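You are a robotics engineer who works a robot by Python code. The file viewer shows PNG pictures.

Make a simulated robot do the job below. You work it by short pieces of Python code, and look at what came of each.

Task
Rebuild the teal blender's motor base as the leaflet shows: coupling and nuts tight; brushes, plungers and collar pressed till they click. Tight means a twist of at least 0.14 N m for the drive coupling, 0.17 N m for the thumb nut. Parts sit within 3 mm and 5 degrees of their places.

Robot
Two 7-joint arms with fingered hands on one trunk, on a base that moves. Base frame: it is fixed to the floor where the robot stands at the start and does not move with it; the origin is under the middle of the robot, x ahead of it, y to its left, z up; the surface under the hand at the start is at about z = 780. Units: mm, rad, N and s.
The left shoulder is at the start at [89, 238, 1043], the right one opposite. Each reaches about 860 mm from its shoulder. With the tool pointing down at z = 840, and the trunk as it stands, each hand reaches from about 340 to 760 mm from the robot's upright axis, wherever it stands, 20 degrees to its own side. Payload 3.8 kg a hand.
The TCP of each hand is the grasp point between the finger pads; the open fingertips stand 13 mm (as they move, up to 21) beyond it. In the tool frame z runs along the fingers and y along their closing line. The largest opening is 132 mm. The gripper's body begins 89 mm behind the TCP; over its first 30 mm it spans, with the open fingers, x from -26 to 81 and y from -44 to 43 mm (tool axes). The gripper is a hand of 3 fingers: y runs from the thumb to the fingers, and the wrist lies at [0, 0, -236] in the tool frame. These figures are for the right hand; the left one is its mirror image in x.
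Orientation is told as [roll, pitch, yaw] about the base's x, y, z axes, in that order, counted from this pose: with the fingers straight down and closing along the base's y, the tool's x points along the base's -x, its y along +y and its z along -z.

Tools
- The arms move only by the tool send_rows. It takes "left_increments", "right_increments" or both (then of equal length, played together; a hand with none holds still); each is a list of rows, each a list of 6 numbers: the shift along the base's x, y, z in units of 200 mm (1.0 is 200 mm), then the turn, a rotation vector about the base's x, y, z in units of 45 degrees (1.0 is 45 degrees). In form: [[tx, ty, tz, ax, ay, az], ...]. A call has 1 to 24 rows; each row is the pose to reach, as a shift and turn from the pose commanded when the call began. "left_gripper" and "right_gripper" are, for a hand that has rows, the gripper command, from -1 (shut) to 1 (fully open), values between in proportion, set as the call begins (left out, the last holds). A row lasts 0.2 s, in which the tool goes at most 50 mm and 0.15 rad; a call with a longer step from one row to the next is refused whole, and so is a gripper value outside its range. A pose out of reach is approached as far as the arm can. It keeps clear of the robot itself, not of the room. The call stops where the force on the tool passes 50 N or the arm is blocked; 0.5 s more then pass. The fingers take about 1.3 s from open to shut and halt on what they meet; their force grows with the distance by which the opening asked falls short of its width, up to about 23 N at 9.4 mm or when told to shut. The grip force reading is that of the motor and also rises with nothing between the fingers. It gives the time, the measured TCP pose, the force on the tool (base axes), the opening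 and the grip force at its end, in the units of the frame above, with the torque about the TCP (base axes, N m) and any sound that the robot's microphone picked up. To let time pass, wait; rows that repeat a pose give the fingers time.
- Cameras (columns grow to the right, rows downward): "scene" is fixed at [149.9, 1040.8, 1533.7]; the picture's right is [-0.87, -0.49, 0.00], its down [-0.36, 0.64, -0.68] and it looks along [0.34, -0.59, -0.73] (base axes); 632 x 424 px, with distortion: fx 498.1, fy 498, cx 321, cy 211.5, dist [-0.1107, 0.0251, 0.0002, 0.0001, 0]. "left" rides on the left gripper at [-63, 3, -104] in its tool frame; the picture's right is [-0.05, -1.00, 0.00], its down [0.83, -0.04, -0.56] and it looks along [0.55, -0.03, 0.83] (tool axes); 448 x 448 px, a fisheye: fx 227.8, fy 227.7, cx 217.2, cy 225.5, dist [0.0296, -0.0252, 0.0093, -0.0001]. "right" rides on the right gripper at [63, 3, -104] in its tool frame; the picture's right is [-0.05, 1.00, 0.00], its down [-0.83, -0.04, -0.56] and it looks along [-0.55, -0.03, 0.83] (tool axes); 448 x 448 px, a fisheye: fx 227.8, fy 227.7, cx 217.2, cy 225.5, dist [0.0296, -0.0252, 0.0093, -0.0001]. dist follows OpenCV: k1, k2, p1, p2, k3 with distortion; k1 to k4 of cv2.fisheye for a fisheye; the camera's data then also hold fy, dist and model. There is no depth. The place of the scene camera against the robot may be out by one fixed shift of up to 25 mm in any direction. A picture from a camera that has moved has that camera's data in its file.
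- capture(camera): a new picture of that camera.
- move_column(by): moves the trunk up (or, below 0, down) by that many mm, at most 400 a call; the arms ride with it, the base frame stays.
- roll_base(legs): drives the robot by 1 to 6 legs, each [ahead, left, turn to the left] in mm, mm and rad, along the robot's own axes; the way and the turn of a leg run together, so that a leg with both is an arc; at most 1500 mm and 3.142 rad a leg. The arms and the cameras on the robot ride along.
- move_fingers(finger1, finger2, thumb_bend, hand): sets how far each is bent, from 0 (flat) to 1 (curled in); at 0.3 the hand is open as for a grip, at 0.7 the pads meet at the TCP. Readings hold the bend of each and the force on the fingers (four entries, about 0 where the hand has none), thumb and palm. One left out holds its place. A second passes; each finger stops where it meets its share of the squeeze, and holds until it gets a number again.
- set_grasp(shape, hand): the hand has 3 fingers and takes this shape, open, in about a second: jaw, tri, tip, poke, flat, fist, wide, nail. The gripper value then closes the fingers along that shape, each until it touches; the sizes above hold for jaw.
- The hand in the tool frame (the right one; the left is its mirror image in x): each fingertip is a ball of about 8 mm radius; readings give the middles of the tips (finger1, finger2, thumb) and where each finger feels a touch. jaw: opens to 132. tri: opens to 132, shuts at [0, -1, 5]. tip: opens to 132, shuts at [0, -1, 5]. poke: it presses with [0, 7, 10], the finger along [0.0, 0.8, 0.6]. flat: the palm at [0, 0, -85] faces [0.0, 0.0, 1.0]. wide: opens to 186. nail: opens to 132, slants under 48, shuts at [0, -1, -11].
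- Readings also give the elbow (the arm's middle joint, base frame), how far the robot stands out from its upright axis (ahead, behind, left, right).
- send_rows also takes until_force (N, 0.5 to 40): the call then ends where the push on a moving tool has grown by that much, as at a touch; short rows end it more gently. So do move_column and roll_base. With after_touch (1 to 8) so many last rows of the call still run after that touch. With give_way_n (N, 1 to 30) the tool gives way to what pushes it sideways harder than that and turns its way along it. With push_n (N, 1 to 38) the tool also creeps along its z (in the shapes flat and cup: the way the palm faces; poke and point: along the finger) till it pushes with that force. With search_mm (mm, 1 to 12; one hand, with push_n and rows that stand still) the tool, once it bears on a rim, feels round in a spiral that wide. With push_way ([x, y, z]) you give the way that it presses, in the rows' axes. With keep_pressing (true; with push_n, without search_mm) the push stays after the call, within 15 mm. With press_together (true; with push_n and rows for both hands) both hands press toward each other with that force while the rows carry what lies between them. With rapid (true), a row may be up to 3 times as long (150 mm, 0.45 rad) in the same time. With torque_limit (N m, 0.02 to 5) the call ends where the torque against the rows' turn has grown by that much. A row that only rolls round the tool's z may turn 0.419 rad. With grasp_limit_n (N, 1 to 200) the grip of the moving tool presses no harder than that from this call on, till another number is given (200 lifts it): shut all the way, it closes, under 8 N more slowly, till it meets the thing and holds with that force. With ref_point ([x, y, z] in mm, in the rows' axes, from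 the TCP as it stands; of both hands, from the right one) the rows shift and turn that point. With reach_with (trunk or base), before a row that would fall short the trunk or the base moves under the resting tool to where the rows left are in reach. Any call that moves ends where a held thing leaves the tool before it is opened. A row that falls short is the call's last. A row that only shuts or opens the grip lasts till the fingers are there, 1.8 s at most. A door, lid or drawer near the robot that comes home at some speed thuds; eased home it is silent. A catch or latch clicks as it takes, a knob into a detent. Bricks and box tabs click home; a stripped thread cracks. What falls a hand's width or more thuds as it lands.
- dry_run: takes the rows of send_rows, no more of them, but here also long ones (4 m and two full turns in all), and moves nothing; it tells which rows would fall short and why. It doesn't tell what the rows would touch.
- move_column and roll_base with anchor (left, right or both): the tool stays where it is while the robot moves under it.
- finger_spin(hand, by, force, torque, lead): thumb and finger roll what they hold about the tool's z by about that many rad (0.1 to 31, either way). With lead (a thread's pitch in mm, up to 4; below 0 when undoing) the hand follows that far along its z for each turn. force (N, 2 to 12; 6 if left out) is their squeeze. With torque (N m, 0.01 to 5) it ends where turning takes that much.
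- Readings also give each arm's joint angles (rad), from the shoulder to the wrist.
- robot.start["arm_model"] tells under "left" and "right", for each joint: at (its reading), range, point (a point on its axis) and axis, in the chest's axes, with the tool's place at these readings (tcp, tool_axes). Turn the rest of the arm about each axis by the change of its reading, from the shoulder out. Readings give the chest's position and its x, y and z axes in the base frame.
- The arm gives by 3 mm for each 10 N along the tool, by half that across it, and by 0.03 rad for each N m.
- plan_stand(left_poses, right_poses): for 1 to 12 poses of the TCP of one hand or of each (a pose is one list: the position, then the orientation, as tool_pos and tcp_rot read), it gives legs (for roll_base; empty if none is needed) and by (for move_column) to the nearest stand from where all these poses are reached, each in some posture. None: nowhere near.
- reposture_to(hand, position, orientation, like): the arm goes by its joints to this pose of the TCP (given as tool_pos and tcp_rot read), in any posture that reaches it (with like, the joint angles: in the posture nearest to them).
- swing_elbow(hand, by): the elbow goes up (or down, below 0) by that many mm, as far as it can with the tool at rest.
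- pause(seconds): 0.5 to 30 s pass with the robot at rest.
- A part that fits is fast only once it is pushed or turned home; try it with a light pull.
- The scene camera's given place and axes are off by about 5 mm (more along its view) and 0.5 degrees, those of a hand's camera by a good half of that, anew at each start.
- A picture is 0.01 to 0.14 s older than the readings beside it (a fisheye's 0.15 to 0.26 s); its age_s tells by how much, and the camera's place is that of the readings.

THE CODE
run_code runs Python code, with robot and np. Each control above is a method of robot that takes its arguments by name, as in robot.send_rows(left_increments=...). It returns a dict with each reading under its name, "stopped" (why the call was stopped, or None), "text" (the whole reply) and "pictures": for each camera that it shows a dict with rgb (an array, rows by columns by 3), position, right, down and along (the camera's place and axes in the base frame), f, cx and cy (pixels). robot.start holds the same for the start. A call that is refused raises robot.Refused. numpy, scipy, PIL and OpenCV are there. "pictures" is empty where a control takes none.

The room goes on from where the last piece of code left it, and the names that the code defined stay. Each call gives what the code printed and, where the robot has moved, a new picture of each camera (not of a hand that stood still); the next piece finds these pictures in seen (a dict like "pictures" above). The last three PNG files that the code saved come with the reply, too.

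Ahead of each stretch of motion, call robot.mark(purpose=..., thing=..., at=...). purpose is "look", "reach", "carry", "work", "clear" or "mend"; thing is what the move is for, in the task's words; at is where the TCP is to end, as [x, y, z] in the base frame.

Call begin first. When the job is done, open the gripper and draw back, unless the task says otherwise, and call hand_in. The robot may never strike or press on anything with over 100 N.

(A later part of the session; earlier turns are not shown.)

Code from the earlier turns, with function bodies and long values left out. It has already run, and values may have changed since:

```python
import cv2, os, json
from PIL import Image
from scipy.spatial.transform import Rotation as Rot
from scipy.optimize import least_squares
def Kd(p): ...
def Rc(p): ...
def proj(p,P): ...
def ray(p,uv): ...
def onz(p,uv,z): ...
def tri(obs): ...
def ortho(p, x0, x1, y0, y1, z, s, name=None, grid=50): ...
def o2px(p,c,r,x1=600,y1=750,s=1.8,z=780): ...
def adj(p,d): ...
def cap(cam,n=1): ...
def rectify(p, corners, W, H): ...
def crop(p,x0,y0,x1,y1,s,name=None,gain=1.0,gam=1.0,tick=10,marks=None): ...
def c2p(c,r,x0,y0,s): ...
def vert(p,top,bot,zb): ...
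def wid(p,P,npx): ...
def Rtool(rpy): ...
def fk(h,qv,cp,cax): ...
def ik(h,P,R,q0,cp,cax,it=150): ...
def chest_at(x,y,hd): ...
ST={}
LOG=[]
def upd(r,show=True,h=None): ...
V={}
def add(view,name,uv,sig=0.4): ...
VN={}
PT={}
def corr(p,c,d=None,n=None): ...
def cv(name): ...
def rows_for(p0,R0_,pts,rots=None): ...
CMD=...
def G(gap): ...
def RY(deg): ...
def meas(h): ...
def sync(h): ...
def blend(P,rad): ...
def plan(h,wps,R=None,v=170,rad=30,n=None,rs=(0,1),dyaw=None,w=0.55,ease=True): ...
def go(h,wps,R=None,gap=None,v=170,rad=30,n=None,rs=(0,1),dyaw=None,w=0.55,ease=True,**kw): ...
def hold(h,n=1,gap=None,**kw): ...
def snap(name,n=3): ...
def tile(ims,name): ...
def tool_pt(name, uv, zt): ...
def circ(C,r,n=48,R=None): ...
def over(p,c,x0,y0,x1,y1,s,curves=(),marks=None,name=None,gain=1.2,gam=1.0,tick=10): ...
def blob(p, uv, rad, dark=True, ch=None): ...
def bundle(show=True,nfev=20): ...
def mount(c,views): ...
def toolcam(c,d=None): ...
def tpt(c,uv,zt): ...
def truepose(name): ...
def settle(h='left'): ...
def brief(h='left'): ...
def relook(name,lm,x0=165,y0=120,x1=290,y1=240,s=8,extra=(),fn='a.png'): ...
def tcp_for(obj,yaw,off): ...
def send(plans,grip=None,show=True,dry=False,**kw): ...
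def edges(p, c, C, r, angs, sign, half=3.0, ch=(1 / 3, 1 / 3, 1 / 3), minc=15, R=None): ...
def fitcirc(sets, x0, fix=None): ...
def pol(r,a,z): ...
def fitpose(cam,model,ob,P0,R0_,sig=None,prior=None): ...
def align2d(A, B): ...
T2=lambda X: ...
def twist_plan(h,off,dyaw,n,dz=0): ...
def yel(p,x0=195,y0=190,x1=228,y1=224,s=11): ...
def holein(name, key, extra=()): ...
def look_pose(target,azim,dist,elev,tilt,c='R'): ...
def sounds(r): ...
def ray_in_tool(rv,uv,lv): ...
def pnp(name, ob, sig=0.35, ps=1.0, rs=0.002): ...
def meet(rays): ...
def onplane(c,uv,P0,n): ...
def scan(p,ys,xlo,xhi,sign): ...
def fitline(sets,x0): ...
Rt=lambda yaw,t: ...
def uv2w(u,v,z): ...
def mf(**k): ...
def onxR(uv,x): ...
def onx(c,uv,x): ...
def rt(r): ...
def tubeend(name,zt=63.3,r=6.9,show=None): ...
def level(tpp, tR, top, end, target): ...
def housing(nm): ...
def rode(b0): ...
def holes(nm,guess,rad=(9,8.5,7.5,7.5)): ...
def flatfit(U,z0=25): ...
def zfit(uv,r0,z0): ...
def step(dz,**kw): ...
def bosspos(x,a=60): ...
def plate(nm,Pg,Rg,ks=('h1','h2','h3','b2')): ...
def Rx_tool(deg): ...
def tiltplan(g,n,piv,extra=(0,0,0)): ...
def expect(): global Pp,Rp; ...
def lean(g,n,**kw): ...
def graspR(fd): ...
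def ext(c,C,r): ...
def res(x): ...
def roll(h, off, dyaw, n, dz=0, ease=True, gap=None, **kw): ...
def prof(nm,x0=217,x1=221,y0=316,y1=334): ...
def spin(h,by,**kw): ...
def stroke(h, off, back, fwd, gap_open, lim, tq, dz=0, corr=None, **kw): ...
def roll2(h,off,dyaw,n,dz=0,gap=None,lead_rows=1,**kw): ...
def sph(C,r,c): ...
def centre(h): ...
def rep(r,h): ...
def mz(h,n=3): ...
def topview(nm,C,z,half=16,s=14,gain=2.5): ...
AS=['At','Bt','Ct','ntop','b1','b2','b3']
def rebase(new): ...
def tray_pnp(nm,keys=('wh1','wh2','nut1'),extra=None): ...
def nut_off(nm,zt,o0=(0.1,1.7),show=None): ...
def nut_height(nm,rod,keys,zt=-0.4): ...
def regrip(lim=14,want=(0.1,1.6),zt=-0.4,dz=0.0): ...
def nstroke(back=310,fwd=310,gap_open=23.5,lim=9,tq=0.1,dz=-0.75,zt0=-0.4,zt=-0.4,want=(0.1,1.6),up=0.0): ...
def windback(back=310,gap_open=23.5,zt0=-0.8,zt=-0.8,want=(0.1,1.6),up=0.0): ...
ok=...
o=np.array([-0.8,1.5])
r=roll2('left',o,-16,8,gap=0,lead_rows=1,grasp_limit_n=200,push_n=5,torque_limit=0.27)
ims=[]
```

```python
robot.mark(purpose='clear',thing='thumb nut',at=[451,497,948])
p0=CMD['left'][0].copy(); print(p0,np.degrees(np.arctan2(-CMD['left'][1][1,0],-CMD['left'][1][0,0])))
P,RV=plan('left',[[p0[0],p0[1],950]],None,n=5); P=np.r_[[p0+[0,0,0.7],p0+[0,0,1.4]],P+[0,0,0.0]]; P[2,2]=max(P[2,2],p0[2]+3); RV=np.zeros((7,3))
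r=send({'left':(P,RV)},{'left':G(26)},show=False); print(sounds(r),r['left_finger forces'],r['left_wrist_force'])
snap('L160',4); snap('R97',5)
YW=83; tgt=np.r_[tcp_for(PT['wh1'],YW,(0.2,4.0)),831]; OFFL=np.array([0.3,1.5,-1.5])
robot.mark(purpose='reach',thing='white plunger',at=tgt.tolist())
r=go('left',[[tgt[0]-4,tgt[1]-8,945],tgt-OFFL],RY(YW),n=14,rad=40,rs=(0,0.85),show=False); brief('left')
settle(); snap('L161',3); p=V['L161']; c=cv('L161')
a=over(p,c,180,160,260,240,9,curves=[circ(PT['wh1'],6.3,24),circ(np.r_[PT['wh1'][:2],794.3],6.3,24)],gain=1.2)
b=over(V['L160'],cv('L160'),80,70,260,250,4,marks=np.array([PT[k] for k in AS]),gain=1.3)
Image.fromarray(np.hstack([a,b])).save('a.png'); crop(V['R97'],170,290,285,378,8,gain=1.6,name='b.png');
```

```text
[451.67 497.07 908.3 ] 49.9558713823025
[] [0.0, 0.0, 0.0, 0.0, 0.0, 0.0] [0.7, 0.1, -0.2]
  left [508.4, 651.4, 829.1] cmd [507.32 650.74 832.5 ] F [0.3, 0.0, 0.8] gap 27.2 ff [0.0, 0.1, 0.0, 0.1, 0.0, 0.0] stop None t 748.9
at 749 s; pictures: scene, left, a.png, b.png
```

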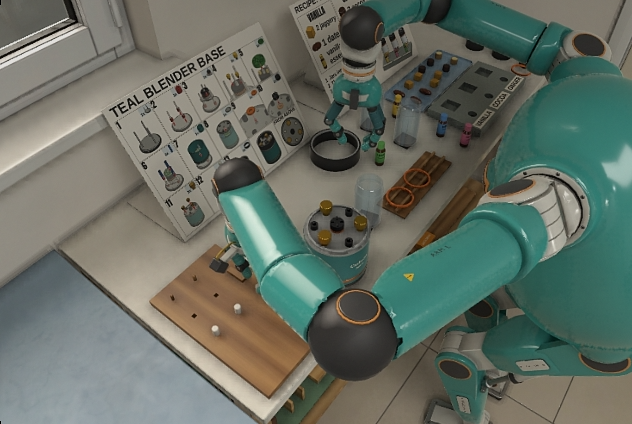

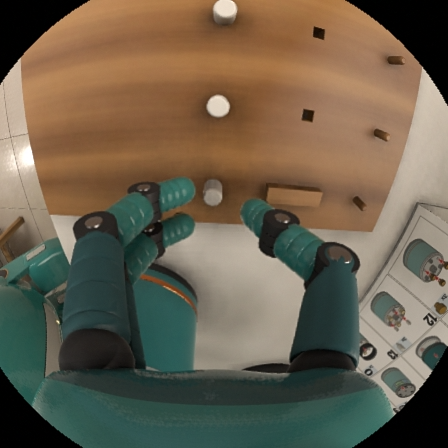

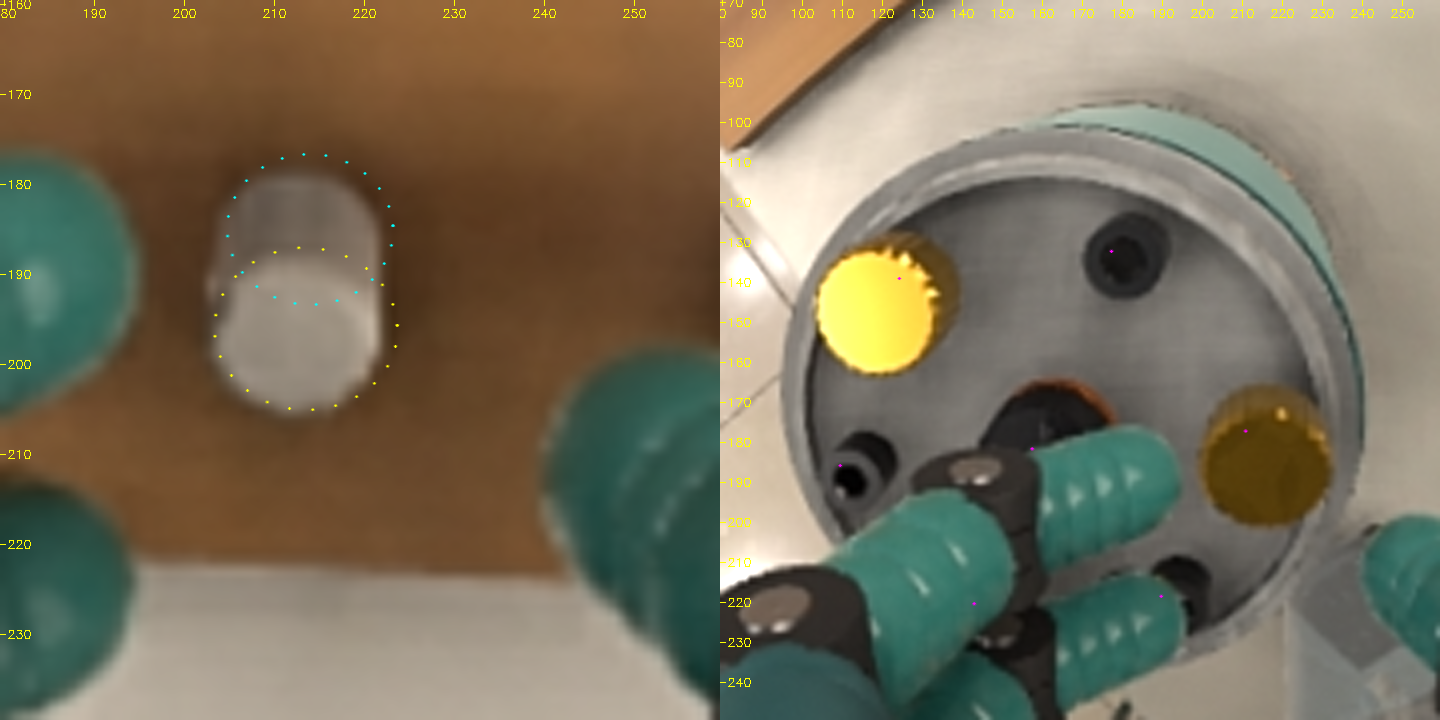

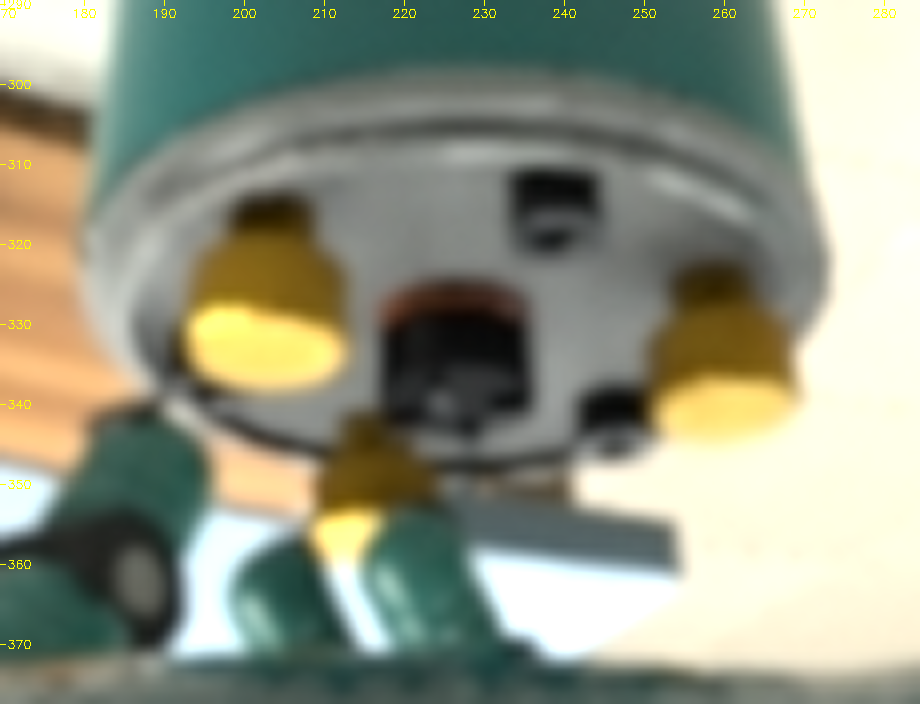

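```python
ob={'wh1':np.array([212.4,196.7]),'wh2':blob(p,[218.5,106],14,False,ch=(0,0,1))[0],'wh3':np.array([225.0,9.5])}
tp,tR=pnp('L161',ob,sig=0.5,ps=4); q=tR.T@(PT['wh1']-tp); print(tp,q)
d=CMD['left'][1]@np.r_[q[:2]-[0.2,4.0],0]+[0,0,809.8-tp[2]]; print(d)
r=go('left',[CMD['left'][0]+d],n=4,show=False); print(r['left_wrist_force'],r['left_finger forces'])
r=hold('left',2,gap=0,grasp_limit_n=8,show=False); rep(r,'left'); print(r['left_fingertips'],r.get('left_touch'))
snap('L162',3); k=toolcam('L')
over(V['L162'],k,180,175,250,245,10,curves=[circ([0.2,4,-1.2],6,24),circ([0.2,4,12.8],6,24)],gain=1.3,name='a.png');
```

```text
L161 pnp [0.52 0.76 1.23] [ 0.01 -0.    0.06] [ 0.3 -0.2  0.1  0.4 -0.4 -0.2]
[506.95 651.89 830.91] [-0.48  3.36 20.01]
[  0.72   0.59 -21.11]
[0.4, -0.5, 0.7] [0.2, 0.0, 0.0, 0.1, 0.0, 0.0]
t 752.6 done 0 p [509.7, 651.7, 808.9] F [0.0, -1.0, -0.1] M [0.0, 0.04, -0.02] ff [1.2, 3.0, 0.0, 0.0, 3.1, 0.1] ctr [0.8 5. ] R 13.1 j [1.414, 0.494] stop None []
[[-12.2, 3.2, 2.5], [12.6, 10.7, 4.9], [-0.6, -8.0, 3.0]] [[-4.8, 3.0, 3.7], [6.4, 7.7, 3.6], [0.2, -1.3, 3.8]]
at 753 s; pictures: scene, left, a.png
```

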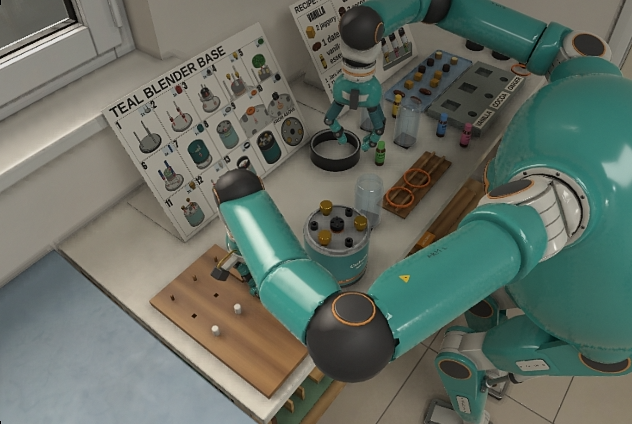

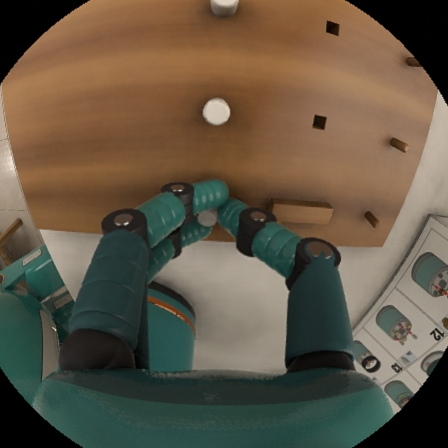

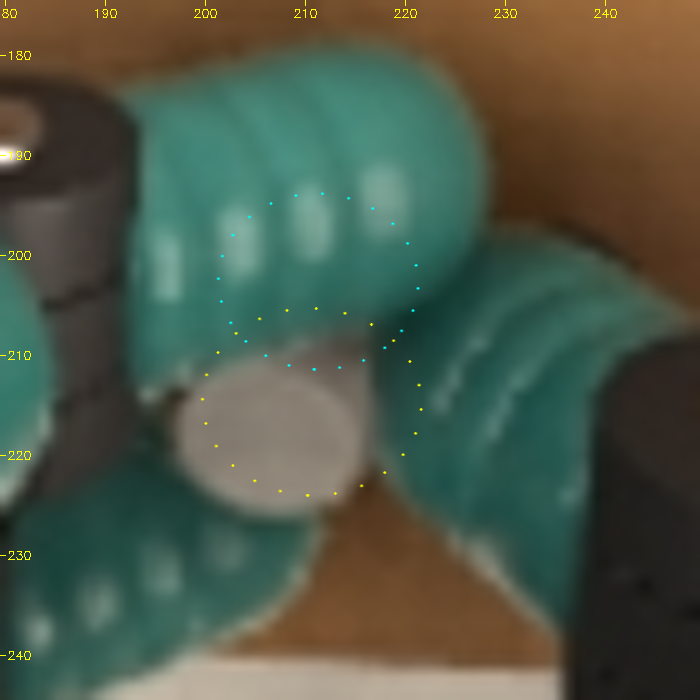

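```python
last=None
for l in LOG:
    if 'left_finger_gap' in l and l['left_finger_gap']<9 and l['time_s']<300 and max(l['left_finger forces'])>0.8:
        s=(l['left_fingertips'],l['left_finger forces'],l['left_grip_force'],l['left_finger_gap'],l['left_wrist_force'],l['left_tool_pos'],l['left_bend'])
        print(l['time_s'],*s,l.get('heard'))
print(ST['left_finger_gap'],ST['left_grip_force'],ST['left_bend'])
```

```text
, 0.0, 7.9, 0.0] 8.0 5.2 [0.2, -0.2, -0.1] [459.5, 499.6, 928.0] [0.68, 0.68, 0.69] None
29.3 [[-11.7, 11.4, 5.0], [11.0, 11.2, 5.1], [-0.8, -10.5, 3.8]] [4.4, 4.5, 0.0, 0.0, 7.5, 0.0] 8.1 4.6 [-0.2, 0.5, 0.5] [459.4, 500.5, 899.4] [0.68, 0.68, 0.69] None
30.8 [[-11.7, 11.4, 5.0], [11.0, 11.2, 5.1], [-0.8, -10.5, 3.8]] [4.7, 4.8, 0.0, 0.1, 7.6, 0.0] 7.6 4.5 [-0.4, -0.2, -0.6] [459.2, 499.1, 823.3] [0.68, 0.68, 0.69] None
39.3 [[-12.0, 9.0, 4.9], [11.4, 11.5, 5.0], [-0.6, -9.9, 4.7]] [3.7, 4.5, 0.0, 0.0, 7.8, 0.1] 7.9 4.7 [0.1, 0.4, -0.3] [607.2, 665.0, 810.7] [0.68, 0.68, 0.69] None
42.6 [[-12.0, 9.0, 4.9], [11.4, 11.5, 5.0], [-0.6, -9.9, 4.7]] [4.0, 4.6, 0.1, 0.0, 7.8, 0.1] 8.2 4.9 [-1.2, -0.1, -0.6] [391.9, 492.7, 928.1] [0.69, 0.68, 0.69] None
44.9 [[-12.0, 9.0, 4.9], [12.0, 11.3, 4.1], [0.4, -10.6, 3.7]] [3.7, 5.1, 0.0, 0.0, 7.4, 0.0] 7.7 5.1 [-1.4, -0.3, -0.6] [392.5, 494.9, 910.0] [0.69, 0.68, 0.69] None
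46.1 [[-12.0, 9.0, 4.9], [12.0, 11.3, 4.1], [0.4, -10.6, 3.7]] [3.9, 4.8, 0.1, 0.0, 7.6, 0.0] 7.6 5.1 [-0.2, -0.6, 0.1] [392.6, 494.0, 895.0] [0.69, 0.68, 0.69] None
47.5 [[-12.0, 9.0, 4.9], [12.0, 11.3, 4.1], [0.4, -10.6, 3.7]] [4.0, 4.7, 0.1, 0.1, 7.4, 0.0] 7.9 5.1 [0.0, -0.9, 0.4] [391.2, 494.7, 825.0] [0.69, 0.68, 0.69] None
76.4 [[-12.3, 8.0, 4.8], [11.5, 6.0, 3.7], [-0.2, -9.0, 2.5]] [3.3, 1.8, 0.0, 0.1, 4.7, 0.0] 5.6 3.5 [0.2, -0.5, -0.2] [572.4, 749.7, 807.1] [0.7, 0.71, 0.69] None
77.3 [[-12.3, 8.0, 4.8], [12.6, 8.0, 3.2], [0.1, -9.6, 3.1]] [2.9, 1.6, 0.0, 0.0, 3.6, 0.0] 5.6 4.0 [-0.3, 0.0, 0.3] [574.0, 750.3, 816.1] [0.7, 0.71, 0.68] None
78.9 [[-12.3, 8.0, 4.8], [11.7, 6.6, 3.7], [0.1, -9.6, 3.1]] [2.9, 1.7, 0.0, 0.0, 3.6, 0.1] 5.7 4.0 [-0.9, 0.0, 0.5] [572.6, 749.8, 835.0] [0.7, 0.71, 0.68] None
83.1 [[-12.3, 8.0, 4.8], [11.7, 6.6, 3.7], [0.1, -9.6, 3.1]] [3.1, 1.8, 0.1, 0.1, 3.5, 0.0] 5.1 4.0 [0.4, 0.2, 0.6] [437.3, 518.3, 926.0] [0.7, 0.71, 0.68] None
84.8 [[-12.3, 8.0, 4.8], [11.7, 6.6, 3.7], [0.1, -9.6, 3.1]] [3.2, 1.9, 0.0, 0.0, 3.4, 0.0] 6.4 4.0 [0.2, -0.7, -0.4] [441.4, 517.6, 886.7] [0.7, 0.71, 0.68] None
87.3 [[-12.3, 8.0, 4.8], [11.7, 6.6, 3.7], [0.1, -9.6, 3.1]] [3.5, 2.6, 0.1, 0.0, 4.0, 0.0] 6.2 3.9 [-0.3, 0.0, 1.4] [439.6, 518.6, 875.7] [0.7, 0.71, 0.68] None
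89.4 [[-11.9, 6.8, 4.7], [11.7, 6.6, 3.7], [-0.1, -8.2, 3.0]] [4.4, 3.5, 0.1, 0.0, 6.4, 0.0] 8.5 2.7 [0.1, 0.3, 2.4] [439.8, 519.6, 874.8] [0.7, 0.71, 0.69] None
90.8 [[-11.9, 6.8, 4.7], [12.3, 5.5, 5.0], [0.0, -8.5, 3.4]] [3.7, 3.0, 0.0, 0.0, 4.0, 0.0] 5.9 0.8 [0.3, -0.7, -0.3] [437.9, 518.7, 883.5] [0.7, 0.71, 0.69] None
93.0 [[-11.9, 6.8, 4.7], [12.3, 5.5, 5.0], [-1.1, -8.6, 3.1]] [4.1, 3.8, 0.0, 0.0, 5.0, 0.0] 6.0 1.4 [-0.4, 0.0, 0.4] [439.4, 518.0, 876.4] [0.7, 0.71, 0.69] None
93.9 [[-11.9, 6.8, 4.7], [12.3, 5.5, 5.0], [-1.1, -8.6, 3.1]] [4.5, 3.9, 0.1, 0.0, 5.5, 0.1] 7.0 1.5 [-0.3, -0.2, -1.2] [437.7, 518.7, 878.1] [0.71, 0.71, 0.69] None
95.6 [[-11.9, 6.8, 4.7], [11.9, 6.8, 5.0], [0.4, -9.4, 3.8]] [4.8, 4.3, 0.0, 0.0, 6.6, 0.0] 7.3 0.1 [0.2, 0.8, 0.9] [437.3, 517.9, 876.0] [0.7, 0.71, 0.69] None
100.6 [[-11.9, 6.8, 4.7], [11.7, 6.1, 5.1], [0.4, -9.4, 3.8]] [4.6, 4.4, 0.0, 0.0, 6.1, 0.0] 8.1 0.5 [0.5, 0.7, -0.4] [436.4, 519.3, 878.4] [0.7, 0.71, 0.69] None
101.9 [[-11.9, 6.8, 4.7], [11.7, 6.1, 5.1], [0.4, -9.4, 3.8]] [4.6, 4.6, 0.0, 0.0, 6.0, 0.1] 7.7 0.5 [-0.3, -0.1, 0.1] [434.9, 517.3, 879.8] [0.7, 0.71, 0.69] None
104.2 [[-11.9, 6.8, 4.7], [12.5, 6.4, 4.1], [0.4, -9.4, 3.8]] [4.3, 5.8, 0.0, 0.1, 6.0, 0.0] 8.2 0.5 [0.6, 0.0, 0.6] [437.8, 515.7, 874.0] [0.7, 0.71, 0.69] None
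106.4 [[-11.9, 6.8, 4.7], [12.4, 6.6, 4.9], [0.4, -9.4, 3.8]] [4.6, 5.3, 0.0, 0.1, 7.1, 0.0] 8.4 0.5 [0.0, -0.8, 1.0] [438.3, 517.6, 869.0] [0.7, 0.71, 0.7] None
108.0 [[-11.9, 6.8, 4.7], [12.4, 6.6, 4.9], [0.5, -7.7, 3.0]] [10.1, 6.3, 0.0, 0.0, 11.0, 0.1] 8.0 0.3 [-1.0, 1.2, 9.9] [438.0, 517.1, 866.8] [0.71, 0.71, 0.7] snap
109.0 [[-11.9, 6.8, 4.7], [12.4, 6.6, 4.9], [0.5, -7.7, 3.0]] [4.1, 4.8, 0.0, 0.1, 4.7, 0.0] 8.0 0.2 [-0.9, 0.1, -5.6] [437.3, 518.7, 870.3] [0.7, 0.71, 0.7] None
117.1 [[-11.8, 10.8, 5.2], [12.1, 13.1, 5.1], [0.1, -10.9, 4.3]] [0.2, 0.2, 0.1, 0.0, 0.9, 0.1] 0.1 5.2 [0.0, -0.3, 1.4] [569.5, 695.8, 809.3] [0.68, 0.68, 0.69] None
118.0 [[-12.7, 6.0, 4.1], [12.4, 10.3, 5.0], [0.4, -8.4, 3.5]] [1.7, 3.0, 0.0, 0.0, 4.8, 0.0] 5.8 2.1 [-1.3, -0.1, 0.4] [569.4, 695.7, 809.1] [0.71, 0.69, 0.7] None
119.2 [[-12.3, 6.5, 4.2], [12.4, 10.3, 5.0], [0.4, -8.4, 3.5]] [1.9, 2.9, 0.1, 0.0, 4.4, 0.0] 6.1 2.5 [0.6, 0.0, 0.5] [568.0, 694.9, 824.3] [0.71, 0.68, 0.7] None
122.9 [[-12.3, 6.5, 4.2], [12.4, 10.3, 5.0], [0.4, -8.4, 3.5]] [2.1, 2.7, 0.1, 0.0, 4.0, 0.0] 5.7 2.3 [-0.1, 0.9, -0.1] [403.4, 513.3, 927.9] [0.71, 0.69, 0.7] None
125.4 [[-12.3, 6.5, 4.2], [12.4, 10.3, 5.0], [0.4, -8.4, 3.5]] [2.0, 2.5, 0.1, 0.1, 3.9, 0.1] 6.0 2.3 [0.4, -0.3, -0.2] [406.6, 515.5, 920.1] [0.71, 0.69, 0.7] None
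127.0 [[-12.3, 6.5, 4.2], [12.4, 10.3, 5.0], [0.4, -8.4, 3.5]] [2.0, 2.7, 0.0, 0.0, 4.0, 0.1] 6.3 2.3 [0.0, -0.7, -0.3] [406.1, 515.3, 880.2] [0.71, 0.69, 0.7] None
129.0 [[-12.3, 6.5, 4.2], [12.4, 10.3, 5.0], [0.1, -8.4, 3.2]] [2.5, 2.6, 0.0, 0.0, 5.1, 0.0] 6.6 2.6 [-1.3, -1.3, 0.3] [407.0, 515.4, 869.6] [0.71, 0.69, 0.7] None
130.9 [[-12.3, 6.5, 4.2], [12.2, 10.0, 3.7], [0.4, -7.8, 3.0]] [5.2, 3.7, 0.0, 0.0, 8.8, 0.0] 8.9 3.4 [1.0, -1.3, 1.7] [408.7, 514.0, 866.8] [0.71, 0.69, 0.7] snap
131.7 [[-12.3, 6.5, 4.2], [12.2, 10.0, 3.7], [0.4, -7.8, 3.0]] [3.5, 3.5, 0.0, 0.0, 5.3, 0.0] 8.9 2.8 [1.0, -1.0, -4.8] [407.8, 516.5, 869.3] [0.71, 0.69, 0.7] None
199.3 [[-11.7, 8.6, 4.6], [12.6, 9.5, 5.0], [0.4, -9.4, 2.9]] [3.7, 2.8, 0.1, 0.0, 5.8, 0.1] 8.1 5.0 [-0.5, 0.4, 0.3] [616.6, 634.0, 858.1] [0.69, 0.69, 0.68] None
202.5 [[-11.7, 8.6, 4.6], [12.5, 9.6, 4.1], [0.4, -9.4, 2.9]] [4.3, 2.9, 0.0, 0.0, 5.9, 0.0] 7.9 5.4 [0.1, 0.1, -0.5] [391.9, 492.4, 968.2] [0.7, 0.69, 0.68] None
204.4 [[-11.7, 8.6, 4.6], [12.5, 9.6, 4.1], [0.4, -9.4, 2.9]] [4.2, 2.9, 0.0, 0.0, 5.8, 0.0] 8.0 5.4 [0.1, 0.0, -0.1] [390.1, 494.9, 947.8] [0.7, 0.69, 0.68] None
205.7 [[-11.7, 8.6, 4.6], [12.5, 9.6, 4.1], [0.4, -9.4, 2.9]] [4.5, 3.1, 0.1, 0.1, 5.9, 0.0] 8.0 5.4 [0.1, 1.4, -0.7] [390.1, 494.2, 894.0] [0.7, 0.69, 0.68] None
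206.8 [[-11.7, 8.6, 4.6], [11.3, 10.1, 5.0], [0.4, -9.4, 2.9]] [6.3, 3.0, 0.0, 0.0, 6.0, 0.0] 7.5 5.2 [-1.7, -0.4, 0.4] [391.4, 494.9, 880.5] [0.7, 0.69, 0.68] None
213.7 [[-12.2, 8.8, 5.1], [11.8, 10.2, 4.7], [0.0, -9.7, 3.1]] [2.3, 2.8, 0.0, 0.0, 4.6, 0.1] 8.3 6.1 [0.3, 0.0, -0.5] [626.2, 691.5, 856.7] [0.69, 0.69, 0.68] None
216.4 [[-12.2, 8.8, 5.1], [11.8, 10.2, 4.7], [0.0, -9.7, 3.1]] [3.0, 3.7, 0.1, 0.1, 5.9, 0.0] 8.0 5.4 [-0.1, -0.5, -0.1] [418.9, 559.6, 967.8] [0.7, 0.69, 0.68] None
217.9 [[-12.4, 7.7, 4.1], [12.1, 8.8, 3.1], [0.2, -11.2, 3.1]] [3.2, 3.9, 0.1, 0.0, 6.2, 0.0] 8.2 6.1 [-0.2, 0.1, -0.8] [419.9, 561.3, 965.6] [0.7, 0.7, 0.68] None
219.1 [[-12.4, 7.7, 4.1], [12.1, 8.8, 3.1], [-0.5, -9.8, 2.9]] [3.3, 3.8, 0.0, 0.0, 6.1, 0.1] 7.2 6.1 [-0.6, -0.6, -0.3] [420.5, 561.0, 948.1] [0.7, 0.7, 0.68] None
220.8 [[-12.4, 7.7, 4.1], [12.1, 8.8, 3.1], [-0.5, -9.8, 2.9]] [3.0, 4.0, 0.0, 0.0, 6.0, 0.0] 8.1 6.3 [-0.2, 0.1, -0.1] [421.3, 559.0, 884.0] [0.7, 0.7, 0.68] None
228.6 [[-11.7, 10.5, 4.3], [12.7, 9.9, 4.5], [-0.3, -8.4, 4.7]] [4.3, 3.3, 0.0, 0.1, 7.0, 0.0] 8.3 4.0 [0.0, 0.5, -0.4] [629.9, 742.6, 858.7] [0.68, 0.69, 0.7] None
232.5 [[-11.7, 10.5, 4.3], [12.7, 9.9, 4.5], [-0.3, -8.4, 4.7]] [5.2, 3.3, 0.0, 0.0, 6.7, 0.0] 8.3 3.6 [0.1, -1.1, 1.1] [457.2, 500.7, 966.3] [0.68, 0.69, 0.7] None
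233.9 [[-11.7, 10.5, 4.3], [12.7, 9.9, 4.5], [-0.3, -8.4, 4.7]] [5.4, 3.4, 0.1, 0.1, 7.0, 0.0] 7.9 3.7 [0.6, 0.1, -0.9] [455.9, 500.6, 965.7] [0.68, 0.69, 0.7] None
235.1 [[-11.7, 10.5, 4.3], [11.5, 9.8, 5.6], [-0.3, -8.4, 4.7]] [5.5, 3.2, 0.0, 0.0, 6.9, 0.1] 7.9 3.7 [0.2, -0.5, 0.4] [454.0, 499.6, 948.1] [0.68, 0.69, 0.7] None
236.4 [[-11.7, 10.5, 4.3], [11.5, 9.8, 5.6], [-0.3, -8.4, 4.7]] [5.5, 3.9, 0.0, 0.1, 6.8, 0.0] 8.2 3.2 [-0.1, 0.8, -0.4] [456.9, 500.1, 886.8] [0.69, 0.7, 0.7] None
2.6 5.1 [0.72, 0.69, 0.7]
at 753 s; pictures: none, as the robot has not moved
```

```python
robot.mark(purpose='mend',thing='white plunger',at=[507.3,652,809.5])
d=CMD['left'][1]@np.array([0.7,2.6,0]); p0=CMD['left'][0].copy()
r=send({'left':(np.array([p0,p0+d*0.6,p0+d]),np.zeros((3,3)))},{'left':G(16)},show=False)
snap('L163',2); u=blob(V['L163'],[212,216],13,False,ch=(0,0,1))[0]; print(r['left_tool_pos'],u,tpt('L',u[None],-1.2))
over(V['L163'],toolcam('L'),180,175,250,245,10,curves=[circ([0.2,3.3,-1.2],6,24),circ([0.2,3.3,12.8],6,24)],gain=1.3,name='a.png');
```

```text
[506.5, 650.0, 809.2] [215.02 212.41] [[-1.53  1.71 -1.2 ]]
at 754 s; pictures: scene, left, a.png
```

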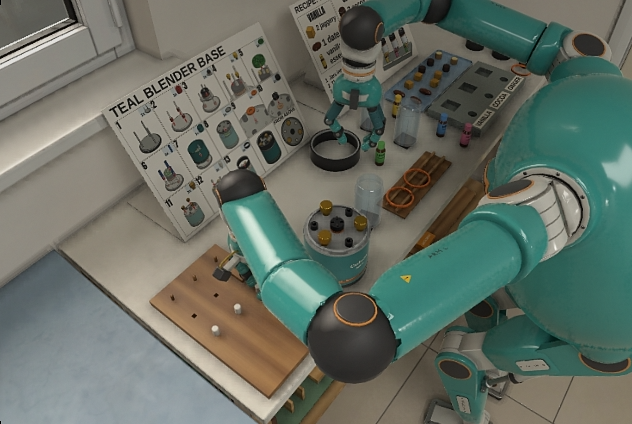

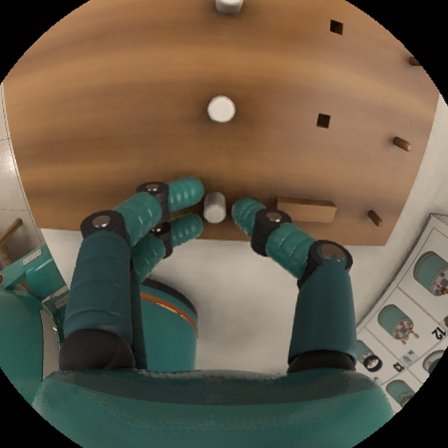

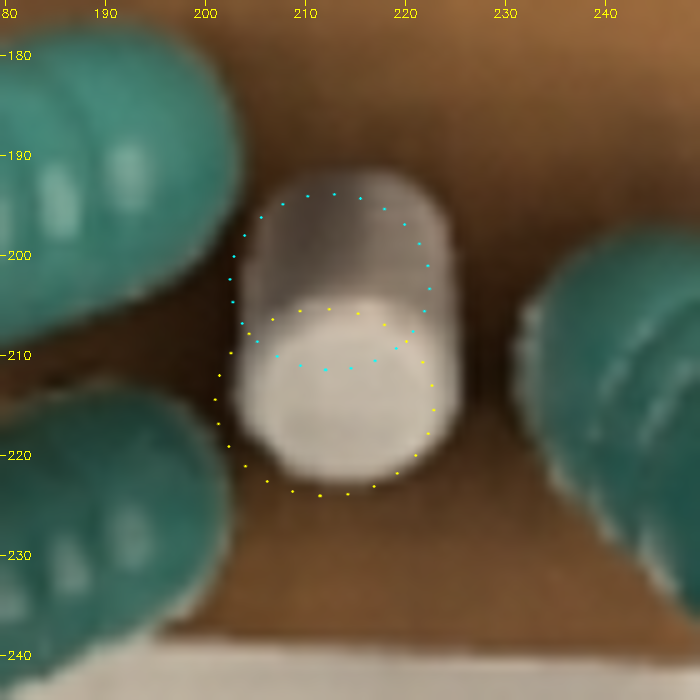

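```python
r=hold('left',4,gap=0,grasp_limit_n=8,show=False); rep(r,'left'); print(r['left_fingertips'],r.get('left_touch'),r['left_grip_force'])
snap('L164',3); k=toolcam('L')
over(V['L164'],k,180,175,250,245,10,curves=[circ([0.0,3,-1.2],6.1,24),circ([0.0,3,14.8],6.1,24)],gain=1.3,name='a.png');
```

```text
t 755.9 done 0 p [506.9, 650.4, 809.4] F [0.8, 0.1, 0.7] M [-0.01, -0.03, -0.01] ff [2.9, 1.1, 0.0, 0.0, 5.3, 0.0] ctr [-0.4  4.4] R 12.9 j [1.41, 0.499] stop None []
[[-12.1, 9.8, 5.5], [12.4, 6.5, 4.1], [0.1, -8.5, 3.7]] [[-5.7, 5.7, 4.9], [5.0, 5.0, 3.8], [-0.3, -1.6, 4.8]] 5.8
at 756 s; pictures: scene, left, a.png
```

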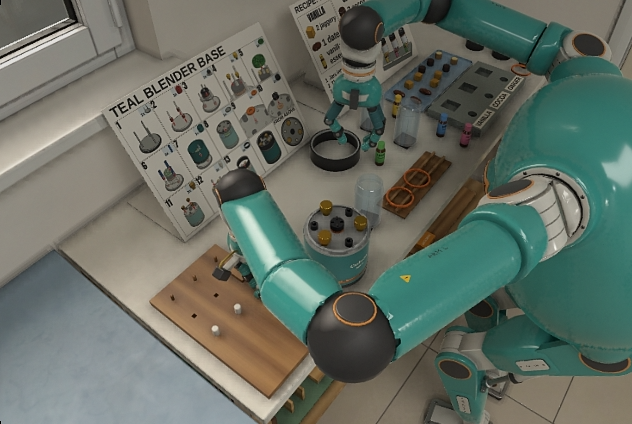

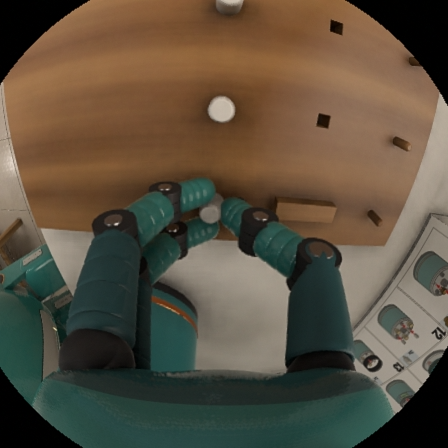

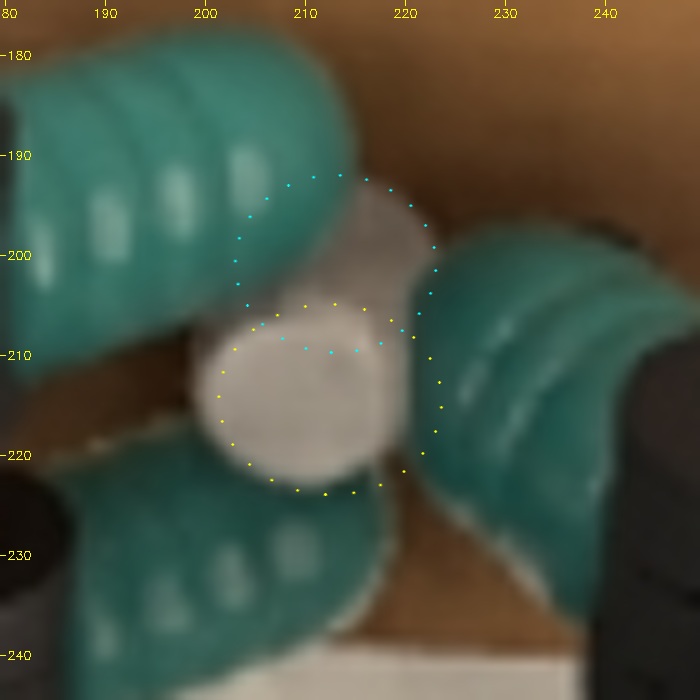

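```python
c=cv('L160'); p=V['L160']
for kk,uv,z in [('b1',blob(p,[180.3,133.9],6,True)[0],898.4),('b2',blob(p,[112,190],5.5,True)[0],898.4),('nA',np.array([215.8,187.0]),911),('nB',blob(p,[118.3,147.3],19,False,ch=(0.5,0.5,-1))[0]+[-0.3,0.6],911)]:
    PT[kk]=onz(c,np.array([uv]),z)[0]; print(kk,PT[kk])
rebase({'At':np.r_[PT['nA'][:2],897.6],'Bt':np.r_[PT['nB'][:2],897.7]})
for kk,uv,z in [('b1',blob(p,[180.3,133.9],6,True)[0],898.4),('b2',blob(p,[112,190],5.5,True)[0],898.4)]:
    q=onz(c,np.array([uv]),z)[0]; print(kk,q-PT[kk]); PT[kk]=q
PT['nC']=np.r_[PT['Ct'][:2],911]
YW=40; p0=CMD['left'][0].copy(); OFFL=np.array([0.0,1.0,-1.0]); tgt=np.r_[tcp_for(PT['b1'],YW,(-0.4,2.5)),947]
robot.mark(purpose='carry',thing='white plunger',at=tgt.tolist())
r=go('left',[p0+[0,0,22]],n=3,ease=False,show=False); rep(r,'left')
r=go('left',[[p0[0],p0[1],925],[480,600,955],tgt-OFFL],RY(YW),v=130,rad=35,rs=(0.1,1),show=False); rep(r,'left'); print(r['left_fingertips'])
settle(); snap('L165',4); snap('R98',6); p=V['L165']; cl=cv('L165')
over(p,cl,130,120,300,290,6,marks=np.array([PT[k] for k in ['b1','b2','b3','nA','nB','nC']]),name='a.png',gain=1.3)
crop(V['R98'],165,300,275,378,9,gain=1.6,name='b.png');
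```

```text
b1 [450.27 539.97 898.4 ]
b2 [378.07 542.92 898.4 ]
nA [448.92 497.64 911.  ]
nB [415.26 561.78 911.  ]
base turned -9.34 centre [413.97 520.66 900.15]
b1 [-0.53  0.72  0.  ]
b2 [-1.8   0.16  0.  ]
t 756.9 done 0 p [504.9, 650.9, 831.2] F [-0.6, -0.5, -1.0] M [0.0, -0.01, -0.01] ff [2.9, 1.6, 0.0, 0.1, 4.4, 0.0] ctr [-0.3  4.9] R 12.8 j [1.459, 0.492] stop None []
t 759.5 done 0 p [452.1, 537.3, 945.5] F [0.2, 0.1, -0.6] M [-0.03, 0.01, 0.02] ff [3.1, 1.6, 0.0, 0.0, 4.3, 0.0] ctr [-0.3  4.9] R 12.8 j [1.806, 0.206] stop None []
[[-12.1, 10.1, 5.7], [12.4, 6.5, 4.1], [0.2, -7.9, 4.0]]
at 760 s; pictures: scene, left, a.png, b.png
```

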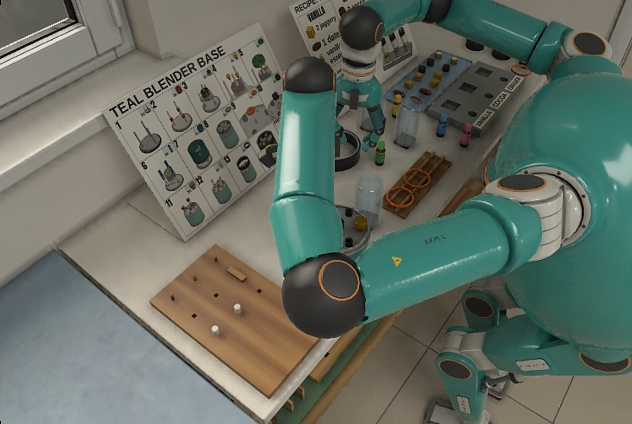

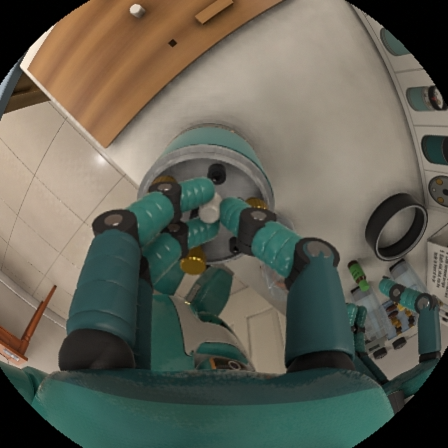

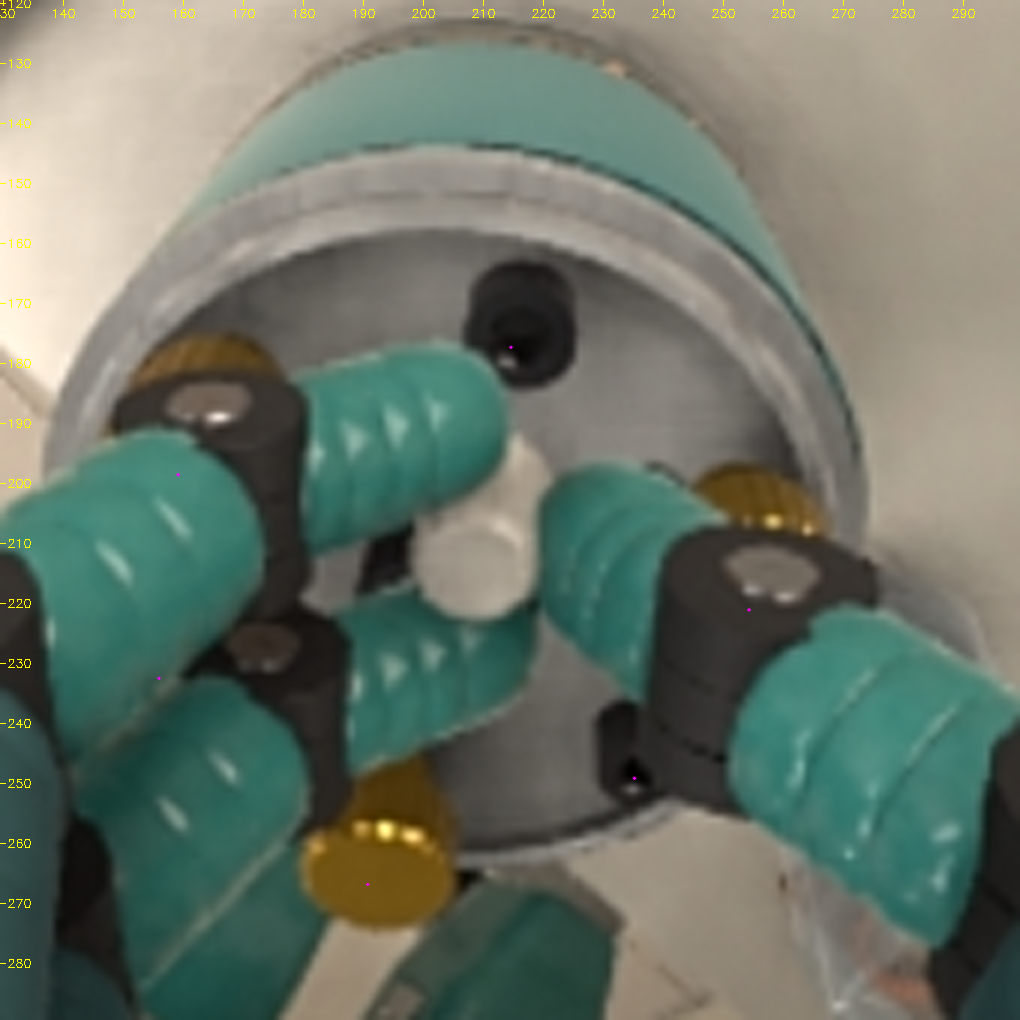

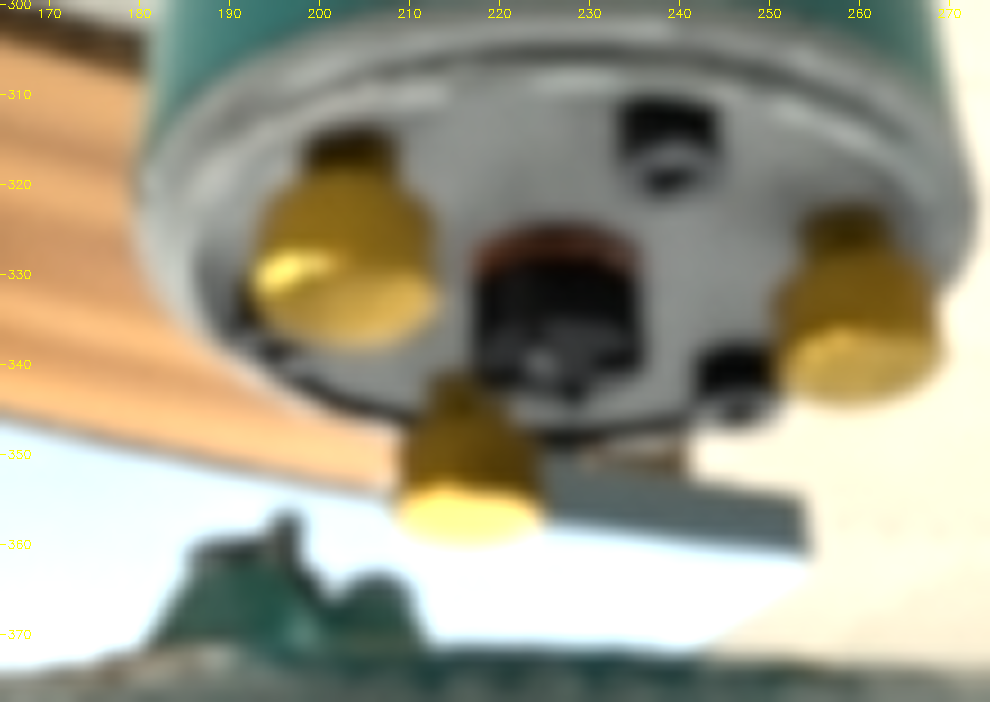

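```python
def amodel(x):
    M={}
    for k,a in zip(['nA','nB','nC'],[-33,87,207]): M[k]=np.array([x[0]+41*np.cos(np.radians(a+x[2])),x[1]+41*np.sin(np.radians(a+x[2])),x[6]])
    for k,a in zip(['b1','b2','b3'],[27,147,267]): M[k]=np.array([x[3]+41*np.cos(np.radians(a+x[5])),x[4]+41*np.sin(np.radians(a+x[5])),898.4])
    return M
def afit(OBS,x0):
    nms=list(OBS)
    def res(z):
        M=dict(PT); M.update(amodel(z[:7])); out=[(z[6]-911)/0.5]
        out=[np.array(out)]
        for i,nm in enumerate(nms):
            n=z[7+6*i:13+6*i]; c=corr(V[nm],nm[0],None,n); ks=list(OBS[nm])
            out+= [((proj(c,np.array([M[k] for k in ks]))-np.array([OBS[nm][k] for k in ks]))/(0.4 if nm[0]=='L' else 0.5)).ravel(),n[:3]/(1.5 if nm[0]=='L' else 5),n[3:]/0.002]
        return np.concatenate(out)
    s=least_squares(res,np.r_[x0,np.zeros(6*len(nms))],x_scale=[1]*7+[1,1,1,.002,.002,.002]*len(nms),loss='soft_l1',f_scale=2)
    PT.update(amodel(s.x[:7]))
    for i,nm in enumerate(nms):
        VN[nm]=s.x[7+6*i:13+6*i]; c=cv(nm); print(nm,VN[nm][:3].round(1),{k:(proj(c,PT[k][None])[0]-OBS[nm][k]).round(1).tolist() for k in OBS[nm]})
    print('model',s.x[:7].round(2)); return s.x[:7]
p=V['L165']; p0=V['L160']
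OBS={'L160':{'b1':blob(p0,[180.3,133.9],6,True)[0],'b2':blob(p0,[112,190],5.5,True)[0],'nA':[215.8,187.2],'nB':[118.2,147.6]},
 'L165':{'b1':[216.4,176.5],'nC':[192.7,266.4],'b3':[235.0,249.5],'wh2':blob(p,proj(cv('L165'),PT['wh2'][None])[0],7,False,ch=(0,0,1))[0],'tc2':[106.3,146.6]},
 'R98':{'nA':[203.0,333.3],'nB':[216.6,356.6],'nC':[259.3,340.3],'b3':[238.3,319.0],'b2':[246.0,344.2]}}
AX=afit(OBS,[414,520.7,0,413,521,0,911])
a=crop(p,194,160,234,230,12,gain=1.3,tick=5); b=crop(p,96,136,116,156,12,tick=5); c_=crop(V['R98'],182,345,214,372,14,gain=1.3,tick=5)
W=np.full((840,1200,3),255,np.uint8); W[:,:480]=a; W[:240,490:730]=b; W[300:300+c_.shape[0],490:490+c_.shape[1]]=c_; Image.fromarray(W).save('a.png')
```

```text
L160 [-0.5 -0.8 -2.3] {'b1': [0.1, 0.3], 'b2': [-0.2, -0.3], 'nA': [-0.1, -0.2], 'nB': [0.1, 0.2]}
L165 [-0.5 -0.2  1. ] {'b1': [-0.3, 0.4], 'nC': [-0.3, 0.0], 'b3': [0.8, -1.0], 'wh2': [0.5, -0.2], 'tc2': [-0.8, 0.6]}
R98 [-1.6 -3.1  3.7] {'nA': [-0.2, -0.6], 'nB': [-0.1, -0.1], 'nC': [0.1, -0.2], 'b3': [0.4, 0.2], 'b2': [-0.2, 1.0]}
model [414.63 519.91   0.73 413.82 520.35   0.25 911.84]
at 760 s; pictures: a.png
```

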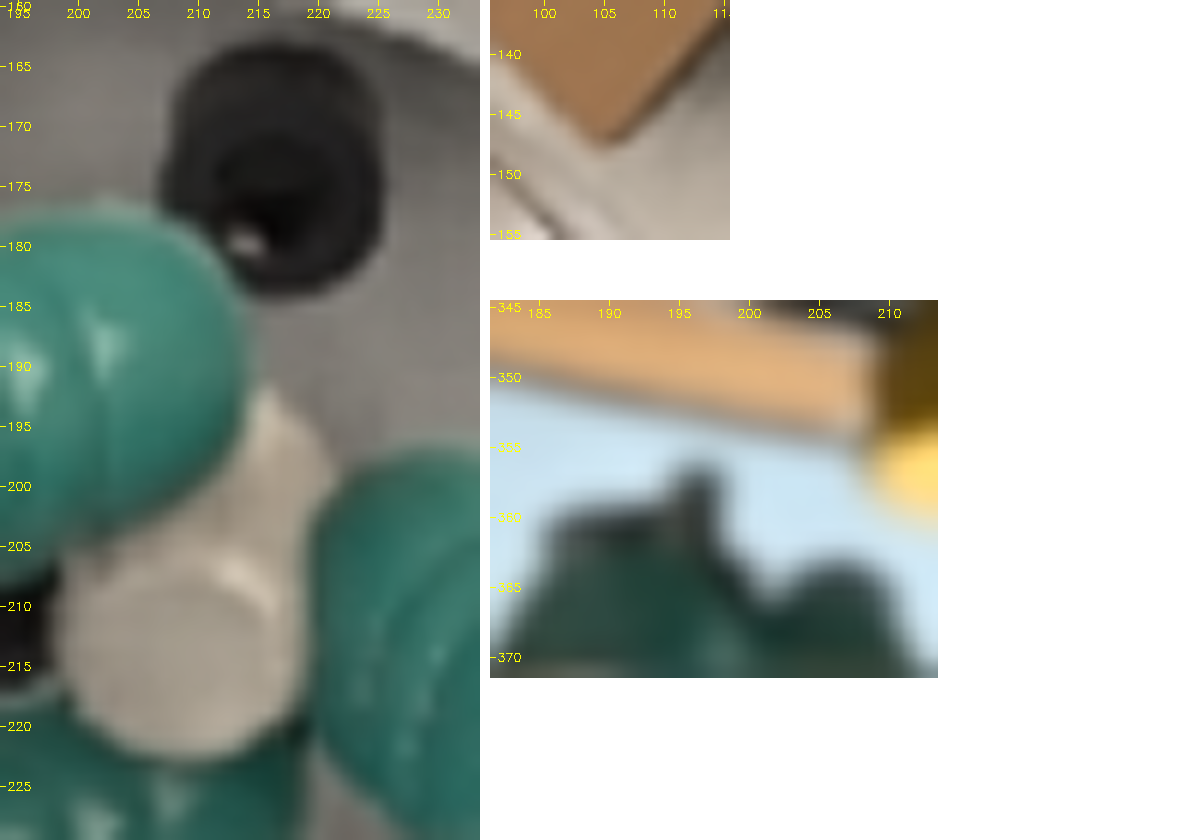

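```python
OBS['L165']['tc2']=[104.7,147.2]; AX=afit(OBS,AX)
def pl_geo(x):
    T=x[:3]; ax=np.array([x[3],x[4],-1.0]); ax/=np.linalg.norm(ax); v=np.cross([0,0,-1],ax); R=Rot.from_rotvec(v).as_matrix()
    H,L,rs=x[5:8]
    head=np.r_[circ(T,5.5,60,R),circ(T+0.8*ax,6.15,60,R),circ(T+H*ax,6.15,60,R)]; stem=np.r_[circ(T+H*ax,rs,40,R),circ(T+(H+L)*ax,rs,40,R)]
    return head,stem,T+(H+L)*ax,ax
def sdist(c,P,U):
    hull=cv2.convexHull((proj(c,P)).astype(np.float32)); return np.array([cv2.pointPolygonTest(hull,(float(u[0]),float(u[1])),True) for u in U])
def pl_fit(sets,x0,prior=(0.6,3,0.3),zsig=1.5):
    x0=np.array(x0,float)
    def res(x):
        head,stem,tip,ax=pl_geo(x); out=[(x[5:8]-x0[5:8])/np.array(prior),[(x[2]-x0[2])/zsig]]
        for nm,part,U,sg in sets: out.append(sdist(cv(nm),head if part=='h' else stem,U)/sg)
        return np.concatenate(out)
    s=least_squares(res,x0,diff_step=None,x_scale=[1,1,1,.05,.05,1,1,1],jac=lambda x:np.stack([(res(x+e)-res(x-e))/(2*e.sum()) for e in np.diag([.05,.05,.05,.003,.003,.05,.05,.03])],1),loss='soft_l1')
    head,stem,tip,ax=pl_geo(s.x); print('fit',s.x.round(2),'tip',tip.round(2),'tilt',np.degrees(np.arccos(-ax[2])).round(1),'res',s.fun.round(1)); return s.x
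tp,tR=truepose('L165'); T0=tp+tR@np.array([-0.3,5.0,-1.2]); print(tp,T0)
sets=[('L165','h',[(197.9,213),(200,219.3),(204,222.2),(209,222.8),(214,221.3),(217.5,217.5),(221.2,199.3),(220,196.5),(218,194.3)],0.4),('L165','s',[(216.6,192.5),(215.3,191.9)],0.6),
      ('R98','s',[(194.2,358),(198.5,358),(196.4,356.0),(198.3,360.5)],0.4)]
X=pl_fit(sets,np.r_[T0,0,0,16,8,2.4]); head,stem,tip,ax=pl_geo(X)
a=over(p,cv('L165'),194,160,234,230,12,curves=[head[::3],stem[::3],circ(PT['b1'],3.25,16),circ(PT['b1'],6.25,24)],gain=1.3,tick=5); b=over(V['R98'],cv('R98'),182,330,214,377,840/47,curves=[head[::3],stem[::3],circ(PT['b1'],6.25,24)],gain=1.3,tick=5)
Image.fromarray(np.hstack([a,b[:840]])).save('a.png'); print(tR.T@(X[:3]-tp),tR.T@(tip-tp),PT['b1']-tip)
```

```text
L160 [ 0.2 -0.8 -2.4] {'b1': [0.1, 0.3], 'b2': [-0.2, -0.2], 'nA': [-0.0, -0.3], 'nB': [0.1, 0.1]}
L165 [-0.2 -0.3  0.5] {'b1': [-0.2, 0.3], 'nC': [-0.4, 0.2], 'b3': [0.8, -0.8], 'wh2': [-0.0, -0.2], 'tc2': [0.1, 0.3]}
R98 [-0.9 -3.   3.5] {'nA': [-0.2, -0.7], 'nB': [-0.1, -0.1], 'nC': [0.1, -0.2], 'b3': [0.4, 0.2], 'b2': [-0.2, 1.0]}
model [415.41 519.87   0.77 414.59 520.31   0.27 911.72]
[450.9  536.6  946.74] [447.94 540.64 947.97]
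fit [447.4  541.29 948.11   0.06  -0.09  15.76   7.75   2.62] tip [448.85 539.18 924.75] tilt 6.3 res [-0.4 -0.1  0.7  0.1  3.2  0.3 -0.8 -0.2  0.3  0.8  0.1  0.1  0.2 -0.9 -0.2  0.3 -0.4  0.6  0.1]
[-0.3   5.85 -1.34] [-0.5   3.14 22.01] [  2.18  -0.09 -26.35]
at 760 s; pictures: a.png
```

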